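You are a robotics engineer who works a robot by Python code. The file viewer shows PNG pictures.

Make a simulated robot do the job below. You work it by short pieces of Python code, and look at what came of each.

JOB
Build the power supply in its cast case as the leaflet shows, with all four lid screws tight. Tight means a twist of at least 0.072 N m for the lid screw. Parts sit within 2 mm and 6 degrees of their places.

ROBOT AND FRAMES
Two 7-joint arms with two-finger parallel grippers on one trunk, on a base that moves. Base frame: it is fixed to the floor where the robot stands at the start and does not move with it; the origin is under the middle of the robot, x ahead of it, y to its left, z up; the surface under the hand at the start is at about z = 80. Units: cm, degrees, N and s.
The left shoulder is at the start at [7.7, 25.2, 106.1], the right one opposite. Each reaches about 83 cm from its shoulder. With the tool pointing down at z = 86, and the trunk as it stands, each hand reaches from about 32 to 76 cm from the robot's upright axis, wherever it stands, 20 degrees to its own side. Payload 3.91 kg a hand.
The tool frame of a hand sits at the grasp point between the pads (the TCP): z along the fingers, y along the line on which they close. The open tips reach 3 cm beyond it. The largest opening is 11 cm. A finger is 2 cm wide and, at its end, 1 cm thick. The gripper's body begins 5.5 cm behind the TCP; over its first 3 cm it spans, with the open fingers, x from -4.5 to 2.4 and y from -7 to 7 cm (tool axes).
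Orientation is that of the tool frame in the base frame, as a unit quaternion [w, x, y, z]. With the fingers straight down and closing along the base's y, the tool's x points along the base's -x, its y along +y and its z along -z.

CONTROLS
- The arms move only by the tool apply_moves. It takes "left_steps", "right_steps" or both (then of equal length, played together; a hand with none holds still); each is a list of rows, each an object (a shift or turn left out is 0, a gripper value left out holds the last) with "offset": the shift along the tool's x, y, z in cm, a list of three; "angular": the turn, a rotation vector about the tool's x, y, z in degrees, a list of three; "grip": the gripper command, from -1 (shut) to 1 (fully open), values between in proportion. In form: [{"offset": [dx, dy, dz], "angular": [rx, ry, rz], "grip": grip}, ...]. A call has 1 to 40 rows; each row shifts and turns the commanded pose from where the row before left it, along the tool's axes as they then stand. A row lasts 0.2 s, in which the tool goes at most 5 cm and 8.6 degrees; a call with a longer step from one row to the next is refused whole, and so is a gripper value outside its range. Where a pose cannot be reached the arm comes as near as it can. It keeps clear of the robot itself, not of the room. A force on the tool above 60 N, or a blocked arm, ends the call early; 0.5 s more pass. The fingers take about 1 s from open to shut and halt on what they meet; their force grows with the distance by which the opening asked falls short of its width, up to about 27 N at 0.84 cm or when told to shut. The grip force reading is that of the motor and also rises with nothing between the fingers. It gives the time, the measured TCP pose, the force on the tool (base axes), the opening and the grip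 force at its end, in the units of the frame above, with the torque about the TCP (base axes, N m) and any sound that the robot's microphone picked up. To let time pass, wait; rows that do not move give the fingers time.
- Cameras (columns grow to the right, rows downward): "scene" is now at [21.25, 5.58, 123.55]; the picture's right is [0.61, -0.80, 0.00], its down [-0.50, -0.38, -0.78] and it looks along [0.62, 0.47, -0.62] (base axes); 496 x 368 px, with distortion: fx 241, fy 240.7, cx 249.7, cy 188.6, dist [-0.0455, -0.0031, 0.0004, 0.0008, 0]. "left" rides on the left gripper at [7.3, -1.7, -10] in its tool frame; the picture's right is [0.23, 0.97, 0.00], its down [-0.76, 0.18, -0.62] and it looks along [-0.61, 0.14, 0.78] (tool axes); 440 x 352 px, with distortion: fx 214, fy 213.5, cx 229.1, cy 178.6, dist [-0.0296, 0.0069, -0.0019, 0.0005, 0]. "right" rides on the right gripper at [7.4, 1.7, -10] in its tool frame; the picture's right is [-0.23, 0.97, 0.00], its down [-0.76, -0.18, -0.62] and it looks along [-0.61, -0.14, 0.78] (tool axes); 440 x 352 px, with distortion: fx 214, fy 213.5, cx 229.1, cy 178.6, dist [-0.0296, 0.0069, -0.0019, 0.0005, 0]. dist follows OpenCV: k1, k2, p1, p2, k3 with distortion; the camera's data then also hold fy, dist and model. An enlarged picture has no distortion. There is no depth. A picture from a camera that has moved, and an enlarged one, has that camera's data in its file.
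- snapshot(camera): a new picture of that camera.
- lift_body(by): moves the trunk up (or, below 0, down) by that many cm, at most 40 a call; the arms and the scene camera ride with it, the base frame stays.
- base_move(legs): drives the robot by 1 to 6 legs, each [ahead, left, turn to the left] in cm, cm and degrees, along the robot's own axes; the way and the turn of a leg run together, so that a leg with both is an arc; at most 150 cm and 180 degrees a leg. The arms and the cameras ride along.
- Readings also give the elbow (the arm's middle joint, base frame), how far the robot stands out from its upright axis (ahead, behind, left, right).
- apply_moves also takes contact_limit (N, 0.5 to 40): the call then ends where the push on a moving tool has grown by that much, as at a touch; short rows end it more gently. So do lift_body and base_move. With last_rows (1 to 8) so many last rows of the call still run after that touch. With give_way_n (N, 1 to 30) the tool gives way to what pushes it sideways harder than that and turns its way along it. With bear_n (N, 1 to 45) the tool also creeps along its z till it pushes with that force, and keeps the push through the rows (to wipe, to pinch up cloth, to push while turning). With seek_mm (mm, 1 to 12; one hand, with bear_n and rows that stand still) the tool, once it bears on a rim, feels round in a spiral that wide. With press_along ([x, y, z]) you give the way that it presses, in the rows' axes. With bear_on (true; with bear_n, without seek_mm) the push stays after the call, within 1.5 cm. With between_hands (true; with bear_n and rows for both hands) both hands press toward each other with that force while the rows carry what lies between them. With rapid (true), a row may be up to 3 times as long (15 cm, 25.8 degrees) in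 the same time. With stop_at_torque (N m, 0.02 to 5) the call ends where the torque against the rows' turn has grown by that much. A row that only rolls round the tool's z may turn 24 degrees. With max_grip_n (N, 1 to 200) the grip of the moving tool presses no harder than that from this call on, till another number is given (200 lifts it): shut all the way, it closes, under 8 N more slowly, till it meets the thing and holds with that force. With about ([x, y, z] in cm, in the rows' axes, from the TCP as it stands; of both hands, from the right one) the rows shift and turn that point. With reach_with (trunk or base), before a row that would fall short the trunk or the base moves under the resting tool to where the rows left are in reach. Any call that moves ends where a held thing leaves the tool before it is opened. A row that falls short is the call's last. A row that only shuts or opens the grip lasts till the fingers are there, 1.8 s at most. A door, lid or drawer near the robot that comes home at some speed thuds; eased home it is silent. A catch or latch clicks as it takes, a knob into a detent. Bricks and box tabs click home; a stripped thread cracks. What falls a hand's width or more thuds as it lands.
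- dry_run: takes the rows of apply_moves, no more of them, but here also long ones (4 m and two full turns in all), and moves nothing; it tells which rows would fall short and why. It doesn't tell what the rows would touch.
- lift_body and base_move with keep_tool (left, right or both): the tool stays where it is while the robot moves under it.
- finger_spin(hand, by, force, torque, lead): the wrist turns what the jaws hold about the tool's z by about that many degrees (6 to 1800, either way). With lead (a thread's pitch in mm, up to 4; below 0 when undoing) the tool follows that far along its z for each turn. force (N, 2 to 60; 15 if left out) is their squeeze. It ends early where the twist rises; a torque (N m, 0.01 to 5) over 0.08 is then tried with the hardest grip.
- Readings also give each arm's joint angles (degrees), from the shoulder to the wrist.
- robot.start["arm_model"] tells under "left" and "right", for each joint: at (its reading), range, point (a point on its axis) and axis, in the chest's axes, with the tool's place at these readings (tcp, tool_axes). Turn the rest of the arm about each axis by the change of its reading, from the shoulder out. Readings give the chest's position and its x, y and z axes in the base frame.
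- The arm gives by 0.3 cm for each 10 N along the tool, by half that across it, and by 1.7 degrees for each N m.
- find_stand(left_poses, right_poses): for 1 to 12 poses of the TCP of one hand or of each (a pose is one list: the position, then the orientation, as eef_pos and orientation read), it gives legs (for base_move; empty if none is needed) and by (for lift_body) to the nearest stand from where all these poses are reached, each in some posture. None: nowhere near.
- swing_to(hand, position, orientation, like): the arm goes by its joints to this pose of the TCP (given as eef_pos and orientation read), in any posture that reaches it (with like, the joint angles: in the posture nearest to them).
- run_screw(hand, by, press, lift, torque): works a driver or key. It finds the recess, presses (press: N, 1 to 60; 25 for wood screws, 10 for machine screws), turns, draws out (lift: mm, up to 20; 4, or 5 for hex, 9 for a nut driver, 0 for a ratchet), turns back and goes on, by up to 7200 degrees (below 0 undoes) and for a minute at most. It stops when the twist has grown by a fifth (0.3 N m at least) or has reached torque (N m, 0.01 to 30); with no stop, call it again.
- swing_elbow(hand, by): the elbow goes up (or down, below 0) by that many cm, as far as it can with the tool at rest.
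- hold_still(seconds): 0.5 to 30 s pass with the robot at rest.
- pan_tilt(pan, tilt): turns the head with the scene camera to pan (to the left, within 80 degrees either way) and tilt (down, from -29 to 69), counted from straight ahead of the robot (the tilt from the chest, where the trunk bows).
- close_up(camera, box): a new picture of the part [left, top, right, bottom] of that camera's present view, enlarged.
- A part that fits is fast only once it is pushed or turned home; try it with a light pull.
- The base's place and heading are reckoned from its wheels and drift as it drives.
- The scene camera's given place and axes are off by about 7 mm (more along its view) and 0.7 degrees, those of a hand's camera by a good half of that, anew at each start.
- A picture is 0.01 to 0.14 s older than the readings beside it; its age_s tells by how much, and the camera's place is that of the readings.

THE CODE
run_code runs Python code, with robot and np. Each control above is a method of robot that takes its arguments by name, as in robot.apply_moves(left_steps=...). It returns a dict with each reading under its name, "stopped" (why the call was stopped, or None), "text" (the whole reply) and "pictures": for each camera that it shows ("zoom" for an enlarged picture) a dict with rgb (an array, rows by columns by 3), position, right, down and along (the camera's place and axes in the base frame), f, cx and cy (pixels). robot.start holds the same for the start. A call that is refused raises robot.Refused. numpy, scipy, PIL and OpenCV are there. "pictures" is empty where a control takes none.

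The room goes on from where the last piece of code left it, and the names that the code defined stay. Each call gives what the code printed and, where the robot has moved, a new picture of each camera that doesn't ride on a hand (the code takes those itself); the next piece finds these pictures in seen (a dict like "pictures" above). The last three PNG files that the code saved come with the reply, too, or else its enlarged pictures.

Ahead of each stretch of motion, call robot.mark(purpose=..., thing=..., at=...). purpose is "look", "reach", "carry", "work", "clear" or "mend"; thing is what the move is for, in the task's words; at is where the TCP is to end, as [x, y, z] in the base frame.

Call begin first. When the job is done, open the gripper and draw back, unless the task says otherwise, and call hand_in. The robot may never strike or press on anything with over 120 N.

Request:
begin()

```text
The code runs in /workdir/runs/start0.
t: 0.0
left_eef_pos: [29.0, 37.11, 106.79]
left_orientation: [0.002, -0.001, 1.0, 0.0]
left_ft_force: [0.7, 1.0, 0.7]
left_torque: [-0.02, -0.01, 0.01]
left_width: 10.98
left_finger_force: 0.1
left_joint angles: [57.5, 119.2, 3.7, 132.5, 130.3, -92.9, 38.0]
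left_elbow: [3.58, 54.41, 122.1]
right_eef_pos: [36.55, 2.43, 108.42]
right_orientation: [0.0, 0.0, 1.0, 0.0]
right_ft_force: [0.2, -0.9, -0.6]
right_torque: [0.01, 0.02, -0.01]
right_width: 11.0
right_finger_force: 0.0
right_joint angles: [133.0, 3.9, -62.2, 101.2, -72.5, 115.2, -76.2]
right_elbow: [40.58, -24.69, 113.83]
trunk travel left (down, up): [-32.4, 19.1]
robot x, y, heading: [0.4, 0.25, -0.1]
stands out: [46.8, 31.2, 62.3, 32.2]
chest position: [5.94, 0.15, 107.14]
chest axes: [[0.8449, 0.0, -0.5349], [0.0, 1.0, 0.0], [0.5349, 0.0, 0.8449]]
head pan, tilt: [37.2, 38.7]
at 0 s; pictures: scene
```

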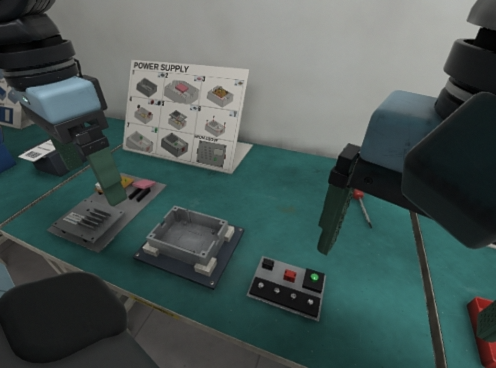

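```python
from PIL import Image
import cv2
def sv(p,name,scale=1):
    im=Image.fromarray(p['rgb'])
    if scale!=1: im=im.resize((int(im.width*scale),int(im.height*scale)),Image.LANCZOS)
    im.save(name)
r=robot.close_up(camera='scene',box=[115,55,260,175])
print(r['text']); z=r['pictures']['zoom']; print({k:v for k,v in z.items() if k!='rgb'}, z['rgb'].shape)
sv(z,'a.png',2)
print(robot.start.keys())
print(robot.start['arm_model'])
```

```text
2.95 times; it has an f, cx and cy of its own
{'position': array([ 21.25,   5.58, 123.55]), 'right': array([ 0.6052, -0.7961,  0.    ]), 'down': array([-0.4973, -0.3781, -0.7808]), 'along': array([ 0.6216,  0.4726, -0.6247]), 'f': 711.9, 'cx': 438.4, 'cy': 408.9, 'age_s': 0.127} (369, 496, 3)
dict_keys(['stopped', 'text', 't', 'left_eef_pos', 'left_orientation', 'left_ft_force', 'left_torque', 'left_width', 'left_finger_force', 'left_joint angles', 'left_elbow', 'right_eef_pos', 'right_orientation', 'right_ft_force', 'right_torque', 'right_width', 'right_finger_force', 'right_joint angles', 'right_elbow', 'trunk travel left (down, up)', 'robot x, y, heading', 'stands out', 'chest position', 'chest axes', 'head pan, tilt', 'pictures', 'arm_model'])
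{'left': {'at': [57.5, 119.19, 3.67, 132.54, 130.27, -92.88, 37.98], 'range': [[-66.0, 170.0], [-23.0, 147.0], [-147.0, 147.0], [2.0, 144.0], [-164.0, 164.0], [-115.0, 115.0], [-172.0, 172.0]], 'point': [[2.0, 18.2, 0.0], [2.0, 25.2, 0.0], [-2.11, 33.92, 2.62], [-10.22, 54.16, 11.34], [-3.86, 50.0, 18.26], [9.47, 37.19, 27.97], [12.42, 37.19, 23.33]], 'axis': [[0.0, -1.0, 0.0], [0.5373, 0.0, 0.8434], [0.4113, -0.873, -0.2621], [0.7692, 0.4867, -0.4141], [-0.6384, 0.6133, -0.4651], [-0.5182, -0.7893, -0.3294], [-0.5363, -0.0001, 0.844]], 'slides': [False, False, False, False, False, False, False], 'tcp': [19.66, 37.19, 11.93], 'tool_axes': [[-0.844, -0.0017, -0.5363], [-0.0015, 1.0, -0.0008], [0.5363, 0.0001, -0.844]]}, 'right': {'at': [133.04, 3.93, -62.16, 101.19, -72.47, 115.16, -76.16], 'range': [[-66.0, 170.0], [-23.0, 147.0], [-147.0, 147.0], [2.0, 144.0], [-164.0, 164.0], [-115.0, 115.0], [-172.0, 172.0]], 'point': [[2.0, -18.2, 0.0], [2.0, -25.2, 0.0], [9.28, -25.89, 6.8], [25.44, -24.84, 23.81], [23.39, -15.89, 28.43], [14.81, 2.47, 33.51], [17.76, 2.47, 28.86]], 'axis': [[0.0, -1.0, 0.0], [0.6825, 0.0, -0.7309], [0.7291, -0.0686, 0.6809], [-0.6269, -0.4659, 0.6244], [-0.4107, 0.8787, 0.2433], [-0.8201, -0.2395, -0.5197], [0.5353, 0.0001, -0.8447]], 'slides': [False, False, False, False, False, False, False], 'tcp': [24.98, 2.47, 17.46], 'tool_axes': [[-0.8447, -0.0002, -0.5353], [-0.0003, 1.0, 0.0], [0.5353, 0.0001, -0.8447]]}}
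at 0 s; pictures: a.png
```

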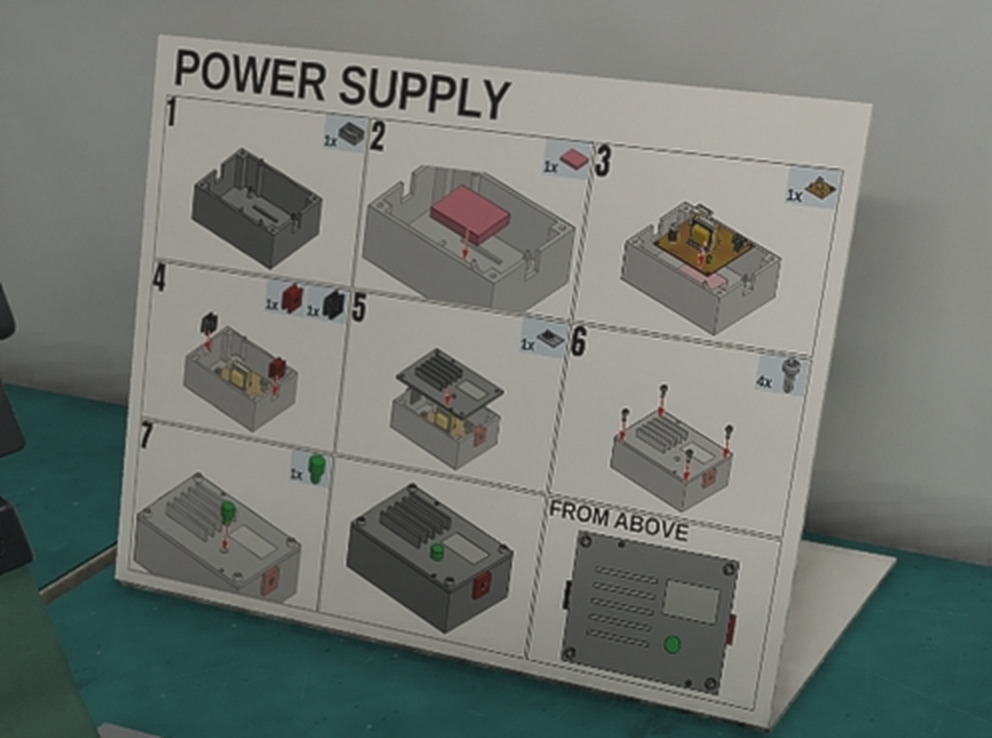

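```python
def zoom(cam,box,name=None,scale=2):
    r=robot.close_up(camera=cam,box=[float(b) for b in box]); z=r['pictures']['zoom']
    if name: sv(z,name,scale)
    return z
zoom('scene',[125,66,205,125],'a.png')
zoom('scene',[170,70,250,130],'b.png')
zoom('scene',[120,105,200,165],'c.png')
```

```text
at 0 s; pictures: a.png, b.png, c.png
```

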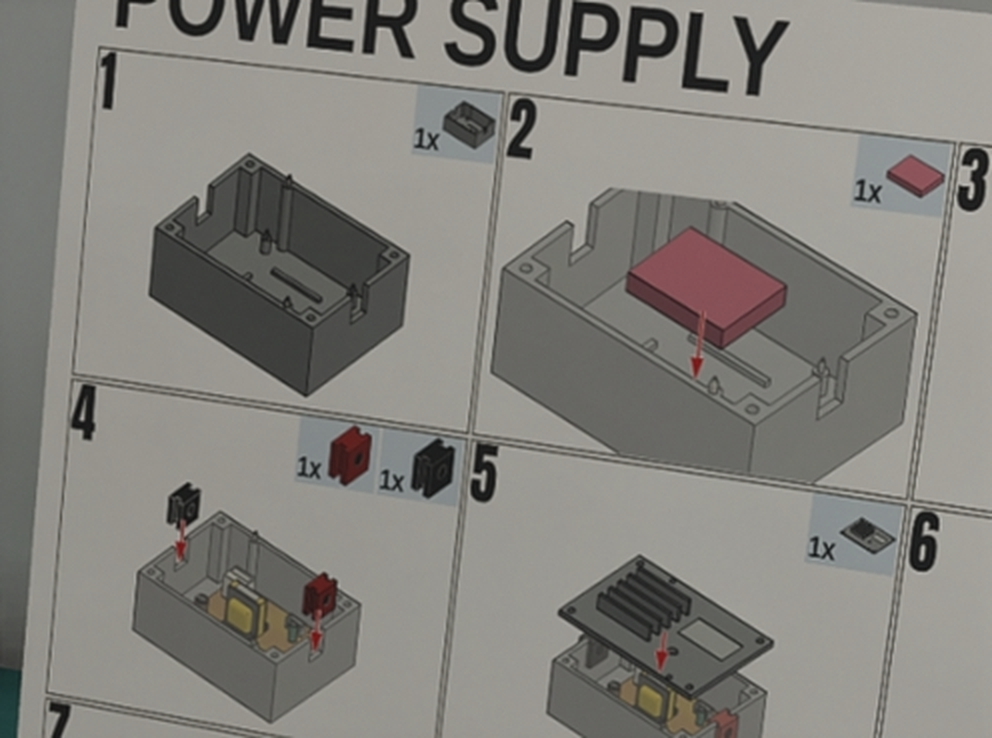

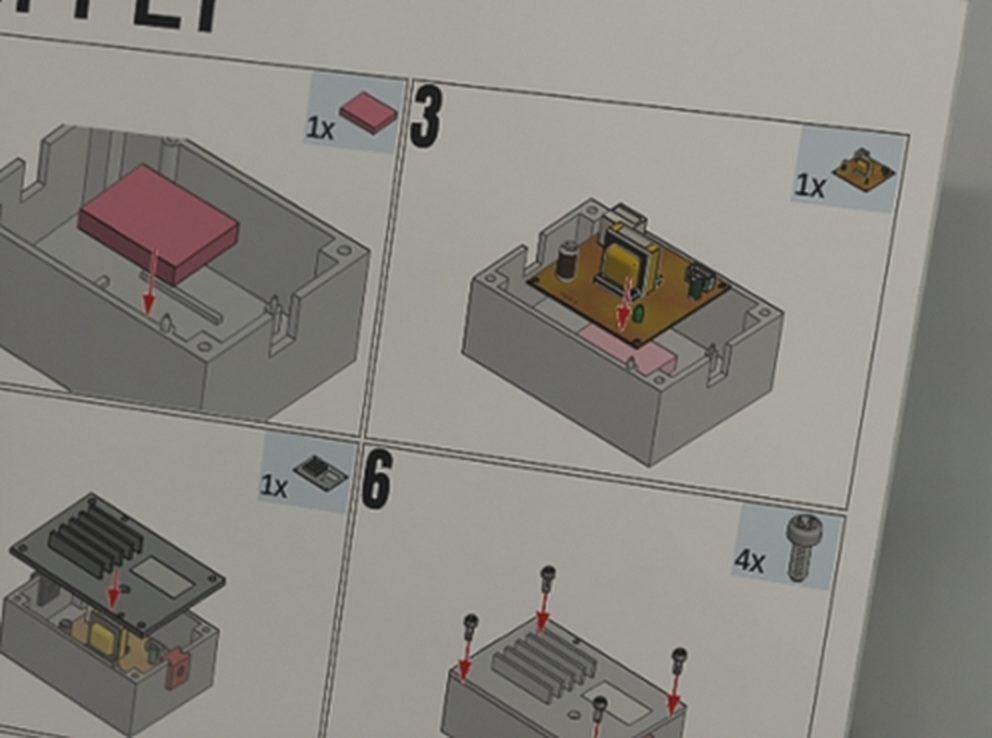

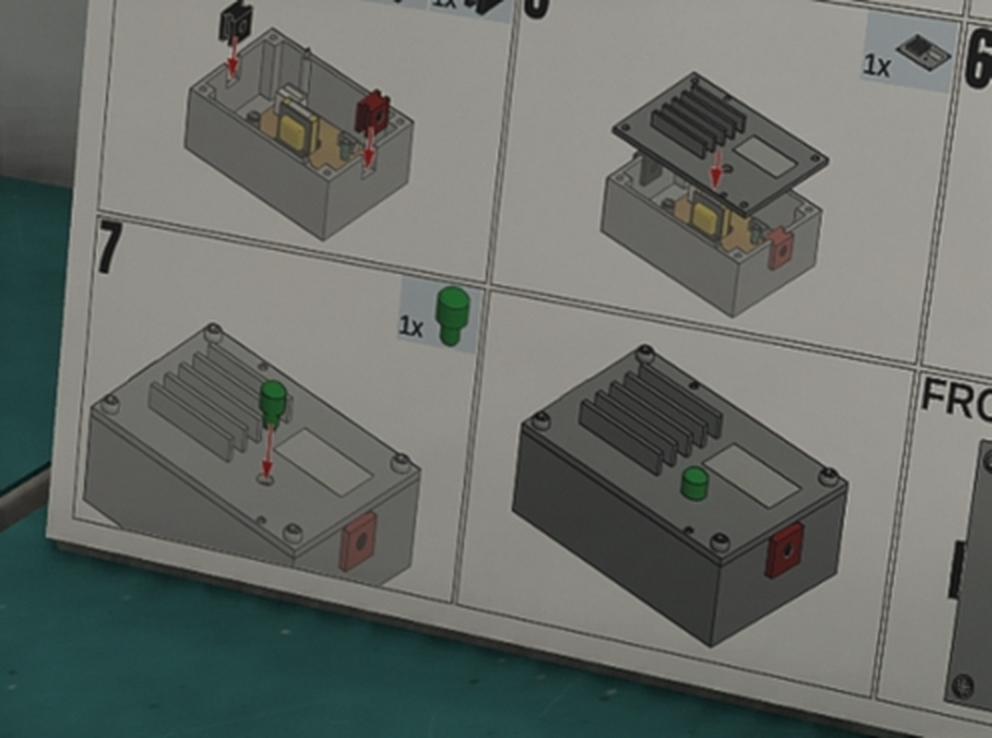

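```python
zoom('scene',[40,160,175,260],'a.png')
zoom('scene',[125,195,255,295],'b.png')
zoom('scene',[235,245,340,325],'c.png')
```

```text
at 0 s; pictures: a.png, b.png, c.png
```

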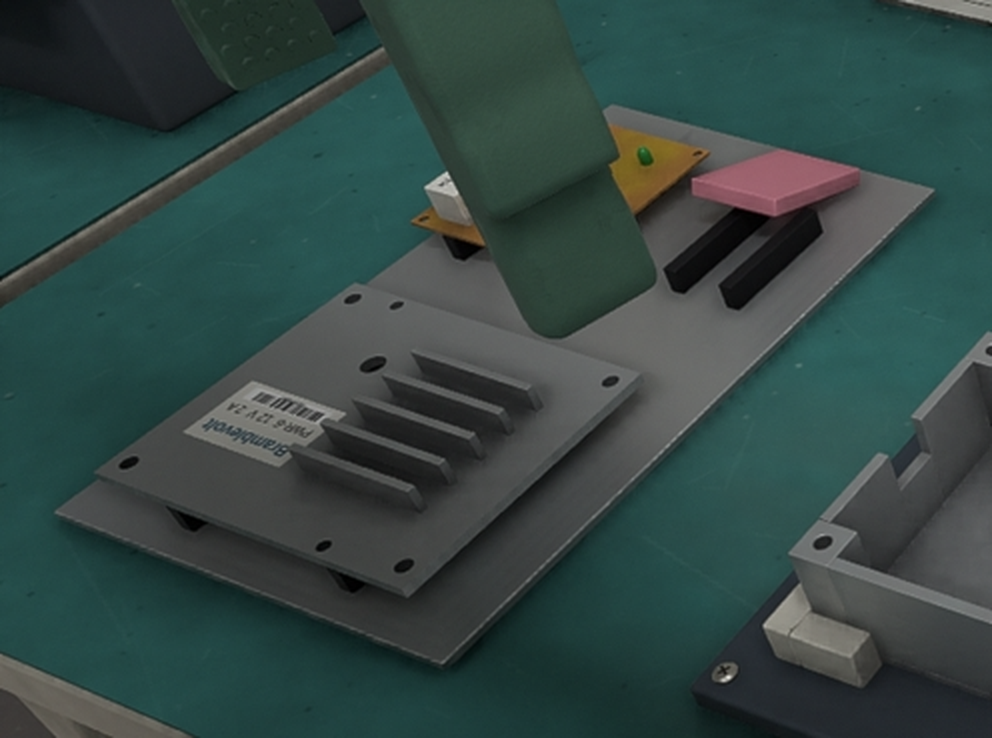

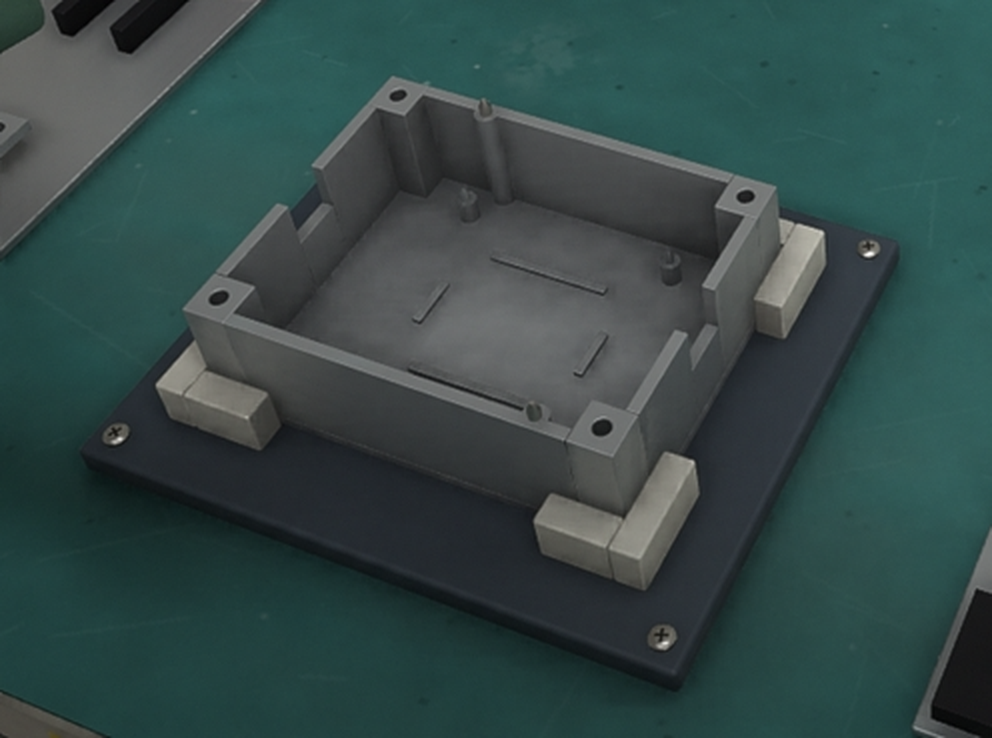

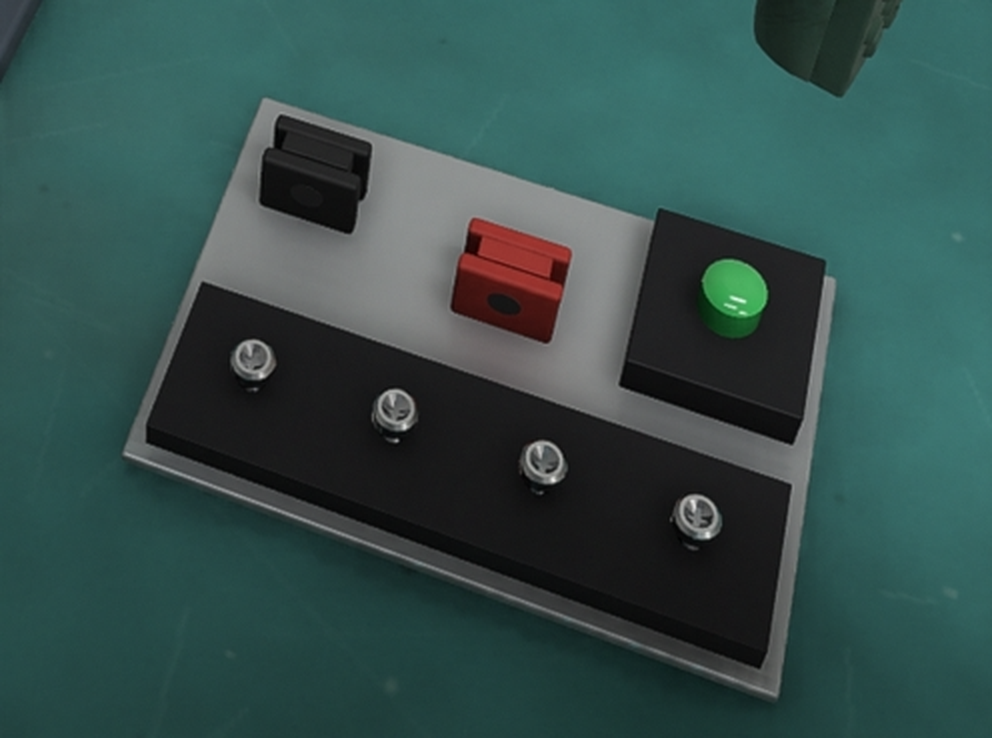

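```python
zoom('scene',[320,170,410,240],'a.png')
L0=robot.snapshot(camera='left')['pictures']['left']; sv(L0,'b.png',2)
R0=robot.snapshot(camera='right')['pictures']['right']; sv(R0,'c.png',2)
print({k:v for k,v in L0.items() if k!='rgb'})
print({k:v for k,v in R0.items() if k!='rgb'})
print({k:v for k,v in robot.start['pictures']['scene'].items() if k!='rgb'})
```

```text
{'position': array([ 21.73,  35.53, 116.65]), 'right': array([-0.2283,  0.9736, -0.0018]), 'down': array([0.7604, 0.1795, 0.6242]), 'along': array([ 0.6081,  0.1412, -0.7812]), 'f': 214.0, 'cx': 229.1, 'cy': 178.6, 'fy': 213.5, 'dist': array([-0.0296,  0.0069, -0.0019,  0.0005,  0.    ]), 'model': 'radial', 'age_s': 0.12}
{'position': array([ 29.15,   4.37, 118.59]), 'right': array([2.260e-01, 9.741e-01, 8.000e-04]), 'down': array([ 0.7614, -0.1772,  0.6237]), 'along': array([ 0.6077, -0.1404, -0.7817]), 'f': 214.0, 'cx': 229.1, 'cy': 178.6, 'fy': 213.5, 'dist': array([-0.0296,  0.0069, -0.0019,  0.0005,  0.    ]), 'model': 'radial', 'age_s': 0.126}
{'position': array([ 21.25,   5.58, 123.55]), 'right': array([ 0.6052, -0.7961,  0.    ]), 'down': array([-0.4973, -0.3781, -0.7808]), 'along': array([ 0.6216,  0.4726, -0.6247]), 'f': 241.0, 'cx': 249.7, 'cy': 188.6, 'fy': 240.7, 'dist': array([-0.0455, -0.0031,  0.0004,  0.0008,  0.    ]), 'model': 'radial', 'age_s': 0.127}
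at 0 s; pictures: a.png, b.png, c.png
```

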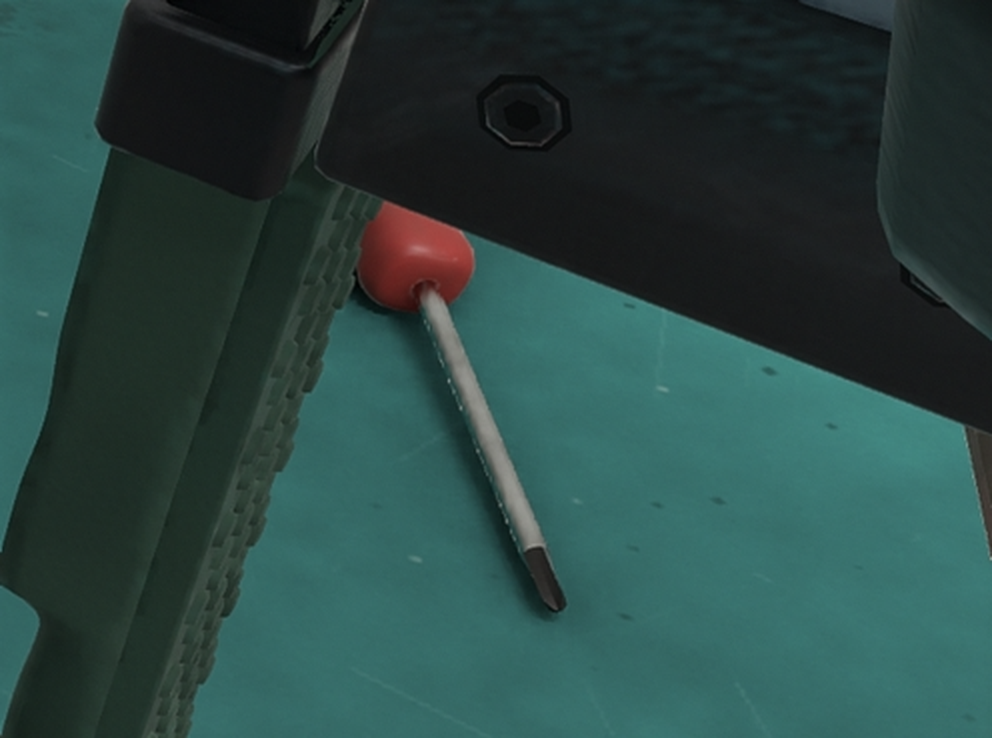

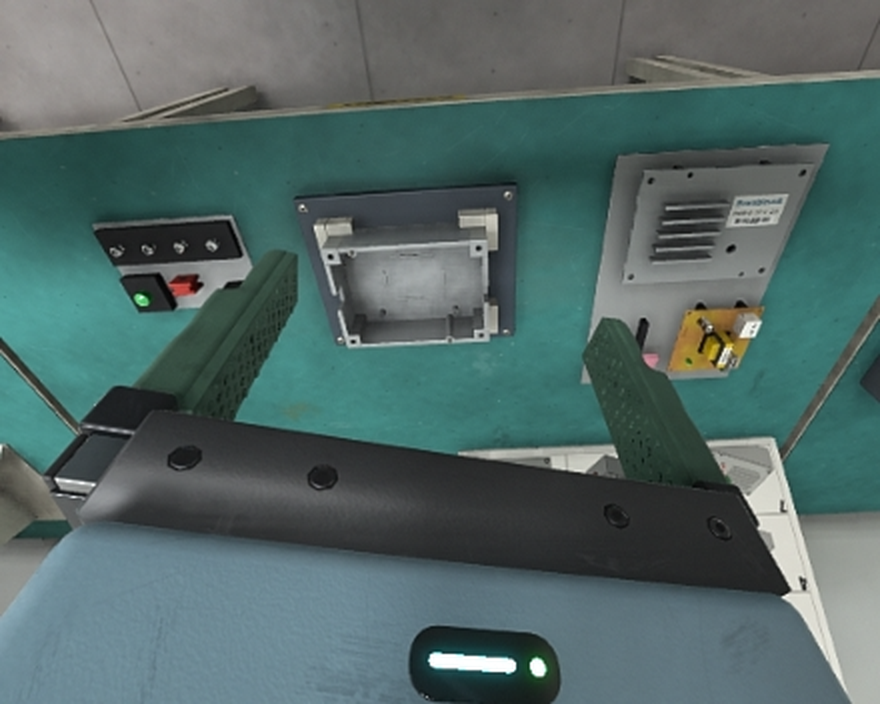

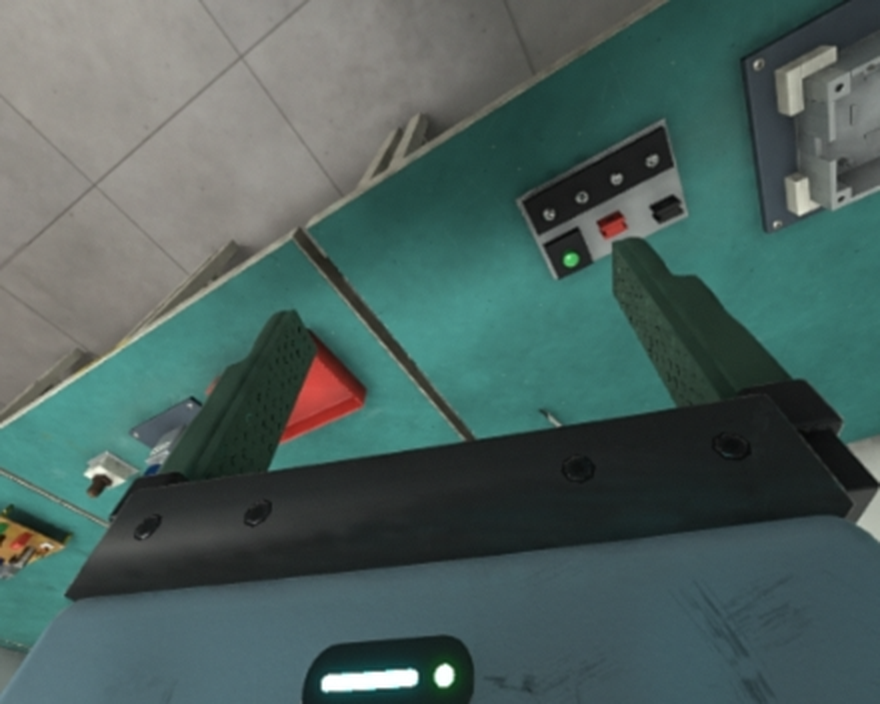

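```python
from scipy.spatial.transform import Rotation as Rot
S0=robot.start['pictures']['scene']
def ray(p,u,v):
    if 'dist' in p and p.get('dist') is not None:
        K=np.array([[p['f'],0,p['cx']],[0,p.get('fy',p['f']),p['cy']],[0,0,1]])
        x,y=cv2.undistortPoints(np.array([[[u,v]]],float),K,np.array(p['dist'],float)).ravel()
    else:
        x=(u-p['cx'])/p['f']; y=(v-p['cy'])/p.get('fy',p['f'])
    d=x*np.array(p['right'])+y*np.array(p['down'])+np.array(p['along'])
    return np.array(p['position'],float),d/np.linalg.norm(d)
def onz(p,u,v,z):
    o,d=ray(p,u,v); return o+d*(z-o[2])/d[2]
def proj(p,X):
    X=np.atleast_2d(np.array(X,float))-np.array(p['position'])
    c=np.stack([X@np.array(p['right']),X@np.array(p['down']),X@np.array(p['along'])],1)
    x=c[:,0]/c[:,2]; y=c[:,1]/c[:,2]
    if 'dist' in p and p.get('dist') is not None:
        k1,k2,p1,p2,k3=p['dist']; r2=x*x+y*y; f=1+k1*r2+k2*r2**2+k3*r2**3
        x,y=x*f+2*p1*x*y+p2*(r2+2*x*x), y*f+p1*(r2+2*y*y)+2*p2*x*y
    return np.stack([p['cx']+p['f']*x,p['cy']+p.get('fy',p['f'])*y],1)
def tri(rays):
    A=np.zeros((3,3));b=np.zeros(3)
    for o,d in rays:
        M=np.eye(3)-np.outer(d,d);A+=M;b+=M@o
    X=np.linalg.solve(A,b)
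    return X,[float(np.linalg.norm(np.cross(X-o,d))) for o,d in rays]
np.set_printoptions(precision=2,suppress=True,linewidth=150)
for n,(u,v) in dict(jig1=(134,256),jig2=(213,290),jig3=(244,229),tray1=(47,230),tray2=(98,252),tray3=(166,184),box1=(246,294),box2=(319,321),box3=(326,273),tip=(371,227),hand=(359,195),leaf1=(122,149),leaf2=(233,174)).items():
    print(n,onz(S0,u,v,80))
ZL1=zoom('left',[140,80,270,185],'a.png')
ZL2=zoom('left',[300,130,400,205],'b.png')
ZL3=zoom('left',[300,65,420,155],'c.png')
```

```text
jig1 [30.77 44.34 80.  ]
jig2 [35.68 25.35 80.  ]
jig3 [51.42 30.23 80.  ]
tray1 [21.38 68.42 80.  ]
tray2 [26.31 51.69 80.  ]
tray3 [51.23 59.74 80.  ]
box1 [38.88 19.87 80.  ]
box2 [42.58  6.73 80.  ]
box3 [52.13  9.66 80.  ]
tip [70.54  5.93 80.  ]
hand [80.96 12.21 80.  ]
leaf1 [54.64 90.61 80.  ]
leaf2 [67.25 47.13 80.  ]
at 0 s; pictures: a.png, b.png, c.png
```

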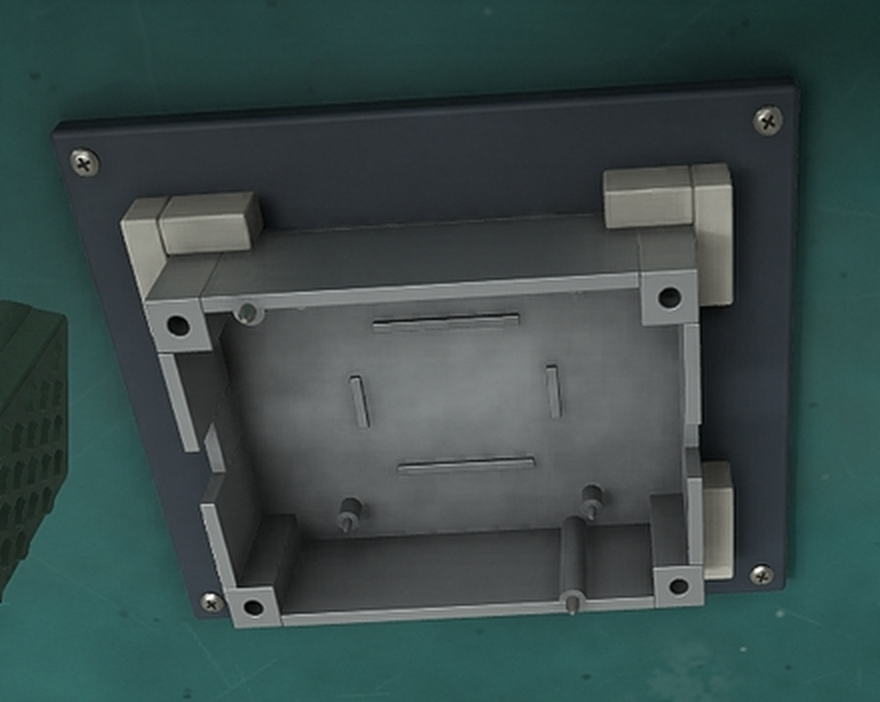

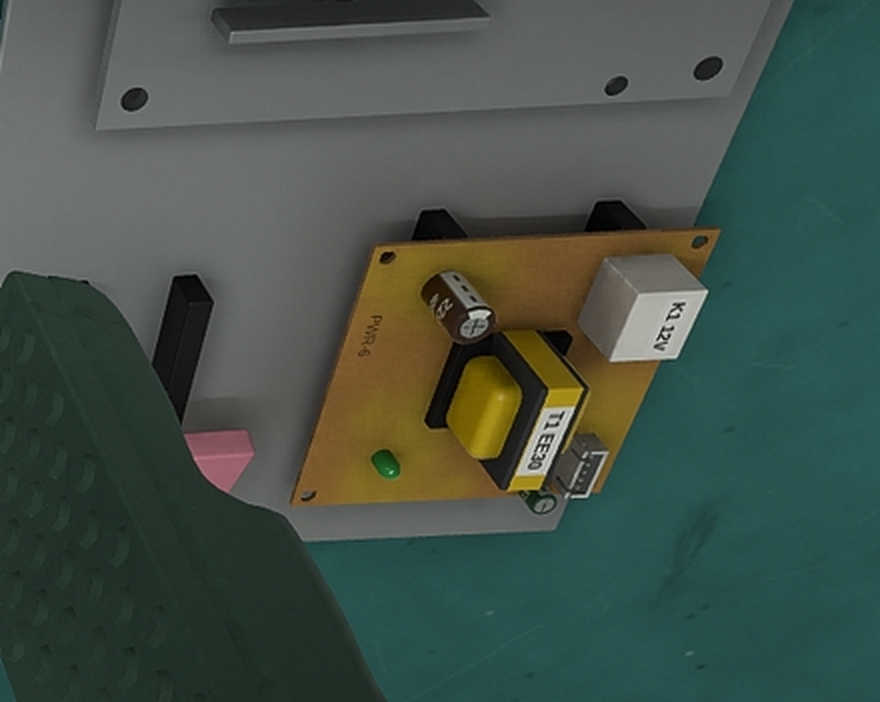

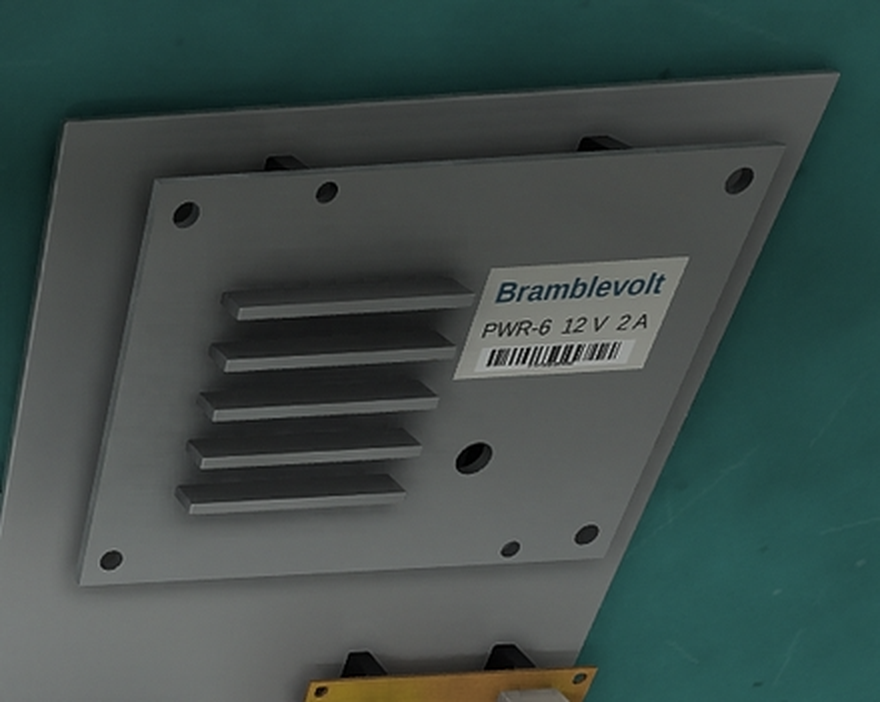

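```python
PICS={}; OBS=[]
def cam_now(cam):
    return robot.snapshot(camera=cam)['pictures'][cam]
def zoom_at(cam,X,mag=6,base=None,key=None):
    p=base if base is not None else cam_now(cam)
    H,W=p['rgb'].shape[:2]
    u,v=proj(p,X)[0]; w=W/mag/2; h=H/mag/2
    u=min(max(u,w),W-w); v=min(max(v,h),H-h)
    z=zoom(cam,[u-w,v-h,u+w,v+h]); z['cam']=cam
    if key: PICS[key]=z
    return z
def show(z,name,pts=None,scale=2,gain=1.0,labels=None):
    im=np.clip(z['rgb'].astype(float)*gain,0,255).astype(np.uint8)
    im=cv2.resize(im,None,fx=scale,fy=scale,interpolation=cv2.INTER_CUBIC)
    if pts is not None and len(pts):
        for i,(u,v) in enumerate(proj(z,pts)):
            c=(int(round((u+.5)*scale-.5)),int(round((v+.5)*scale-.5)))
            if abs(c[0])<5000 and abs(c[1])<5000:
                cv2.drawMarker(im,c,(255,0,0),cv2.MARKER_CROSS,10,1)
                if labels: cv2.putText(im,str(labels[i]),(c[0]+5,c[1]-5),0,0.4,(255,255,0),1)
    Image.fromarray(im).save(name)
z=zoom_at('scene',[40.5,36.8,82.5],4.6,S0,'s_case'); show(z,'a.png',gain=1.3)
z=zoom_at('left',[40.5,36.8,83.5],4.6,L0,'l0_case'); show(z,'b.png',gain=1.3)
z=zoom_at('right',[45.5,14.5,81],4,R0,'r0_box'); show(z,'c.png',gain=1.3)
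```

```text
at 0 s; pictures: a.png, b.png, c.png
```

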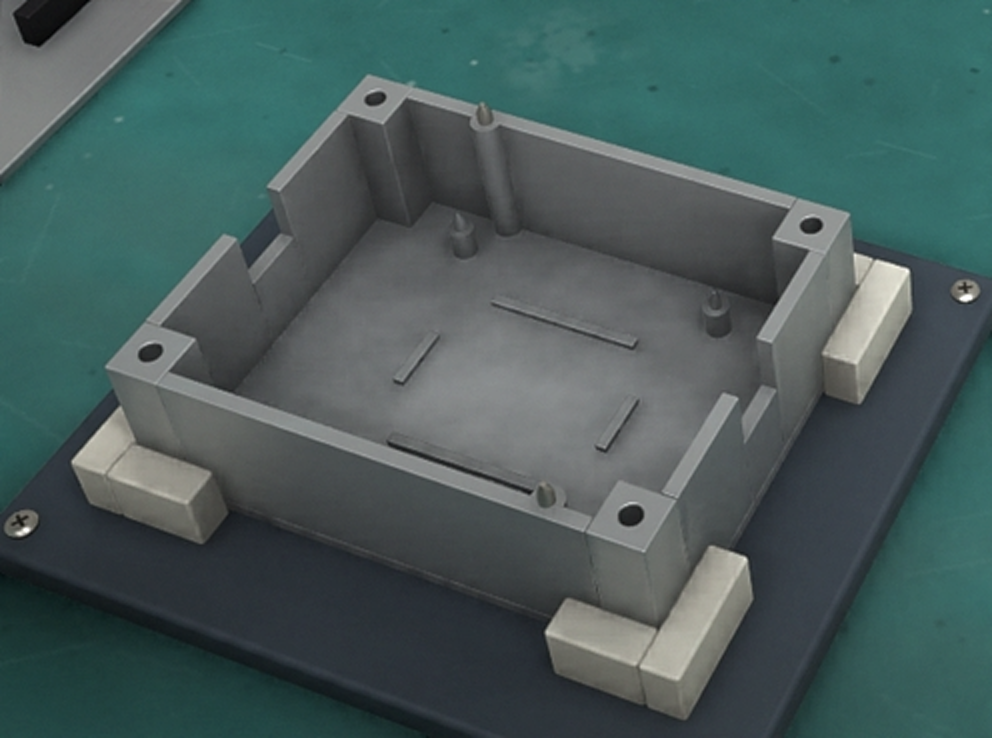

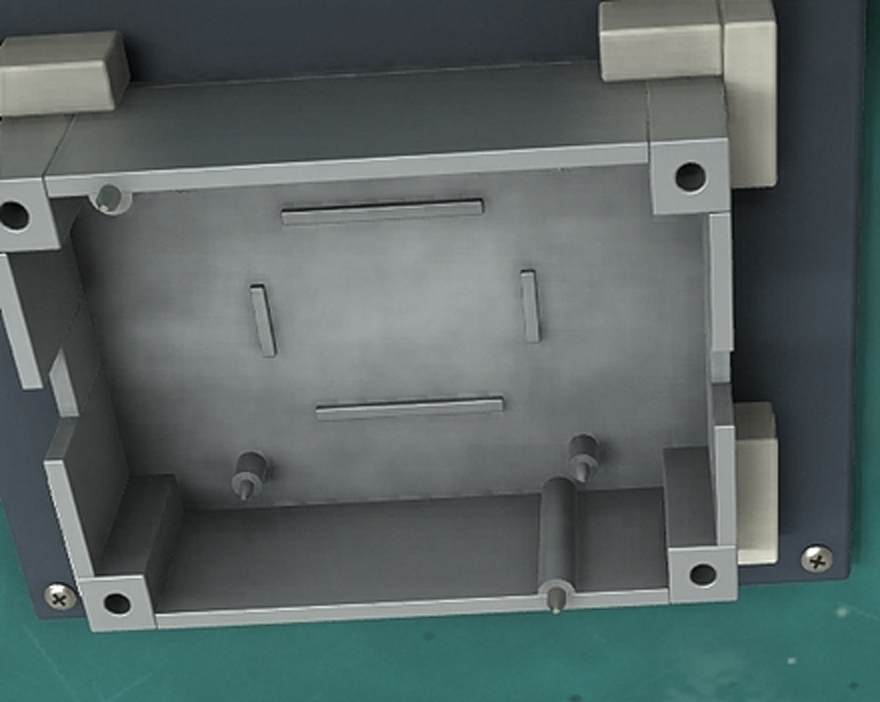

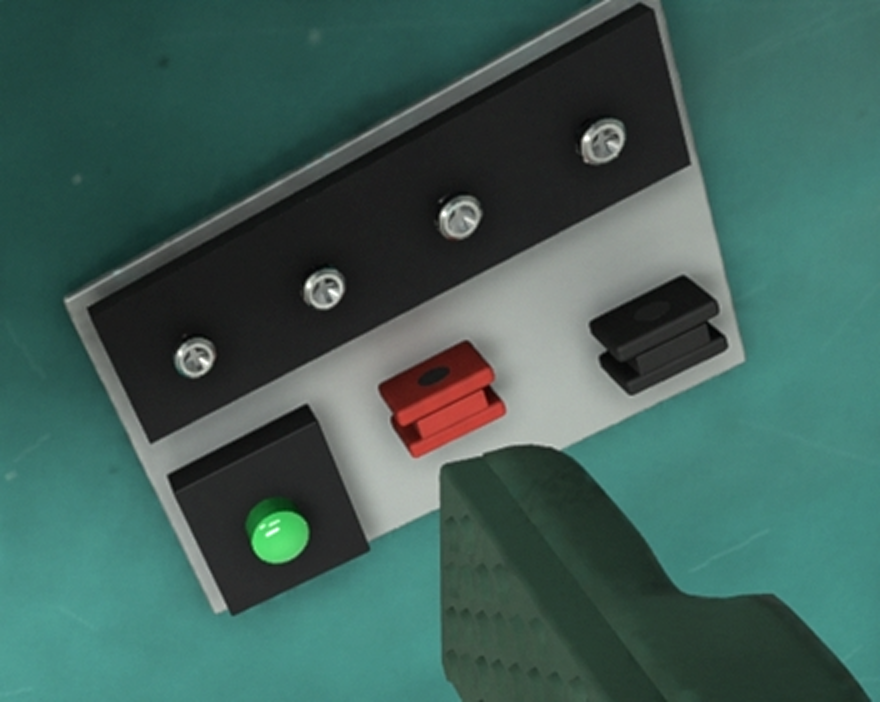

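```python
for k,z in dict(l0_jig=ZL1,l0_board=ZL2,l0_lid=ZL3).items(): z['cam']='left'; PICS[k]=z
z=zoom_at('scene',[45.2,14.5,80.5],5,S0,'s_box'); show(z,'a.png',gain=1.3)
z=zoom_at('left',[45.2,14.5,80.5],4.6,L0,'l0_box'); show(z,'b.png',gain=1.3)
z=zoom_at('right',[41,31,82],2.9,R0,'r0_case'); show(z,'c.png',gain=1.3)
```

```text
at 0 s; pictures: a.png, b.png, c.png
```

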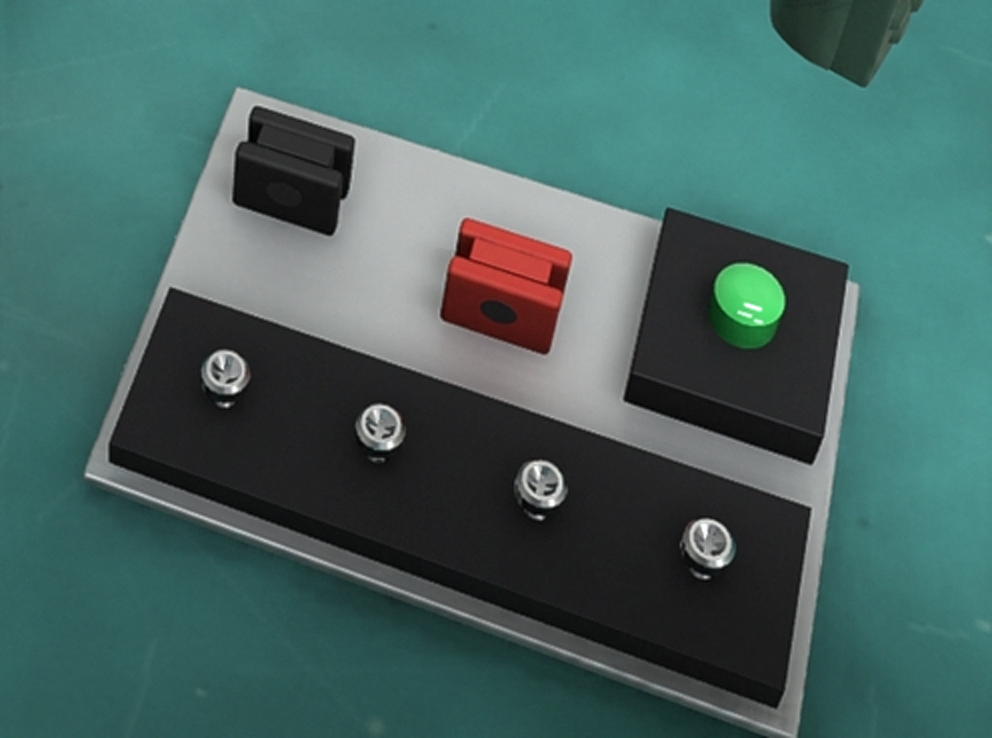

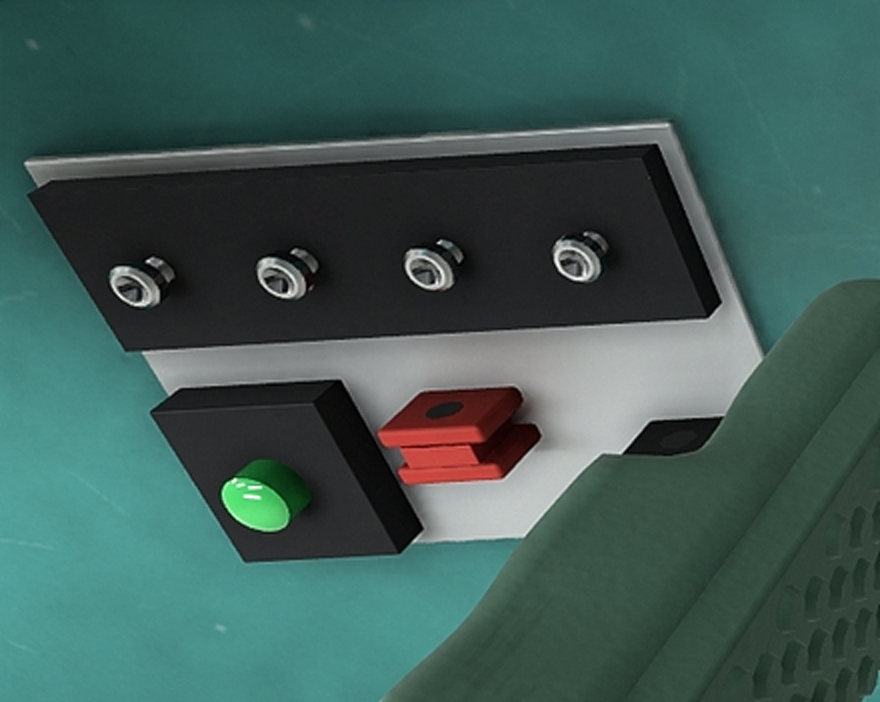

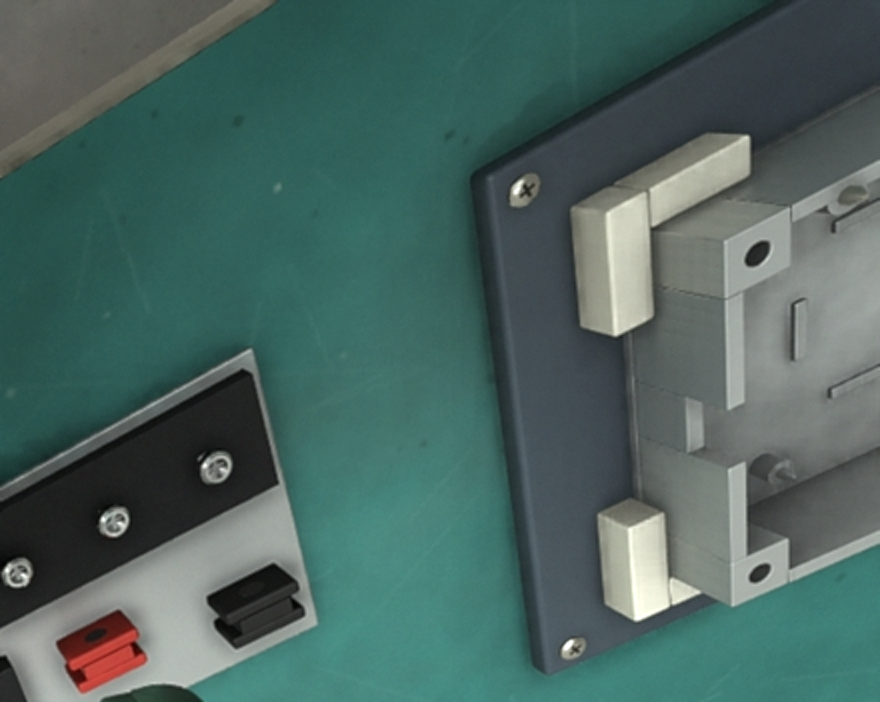

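```python
z=zoom_at('scene',[28.5,60,81.5],6,S0,'s_lid'); show(z,'a.png',gain=1.4)
z=zoom_at('scene',[44,63,81.5],6,S0,'s_pad'); show(z,'b.png',gain=1.4)
z=zoom_at('scene',[40.5,36.3,81],3.9,S0,'s_jig'); show(z,'c.png',gain=1.3)
```

```text
at 0 s; pictures: a.png, b.png, c.png
```

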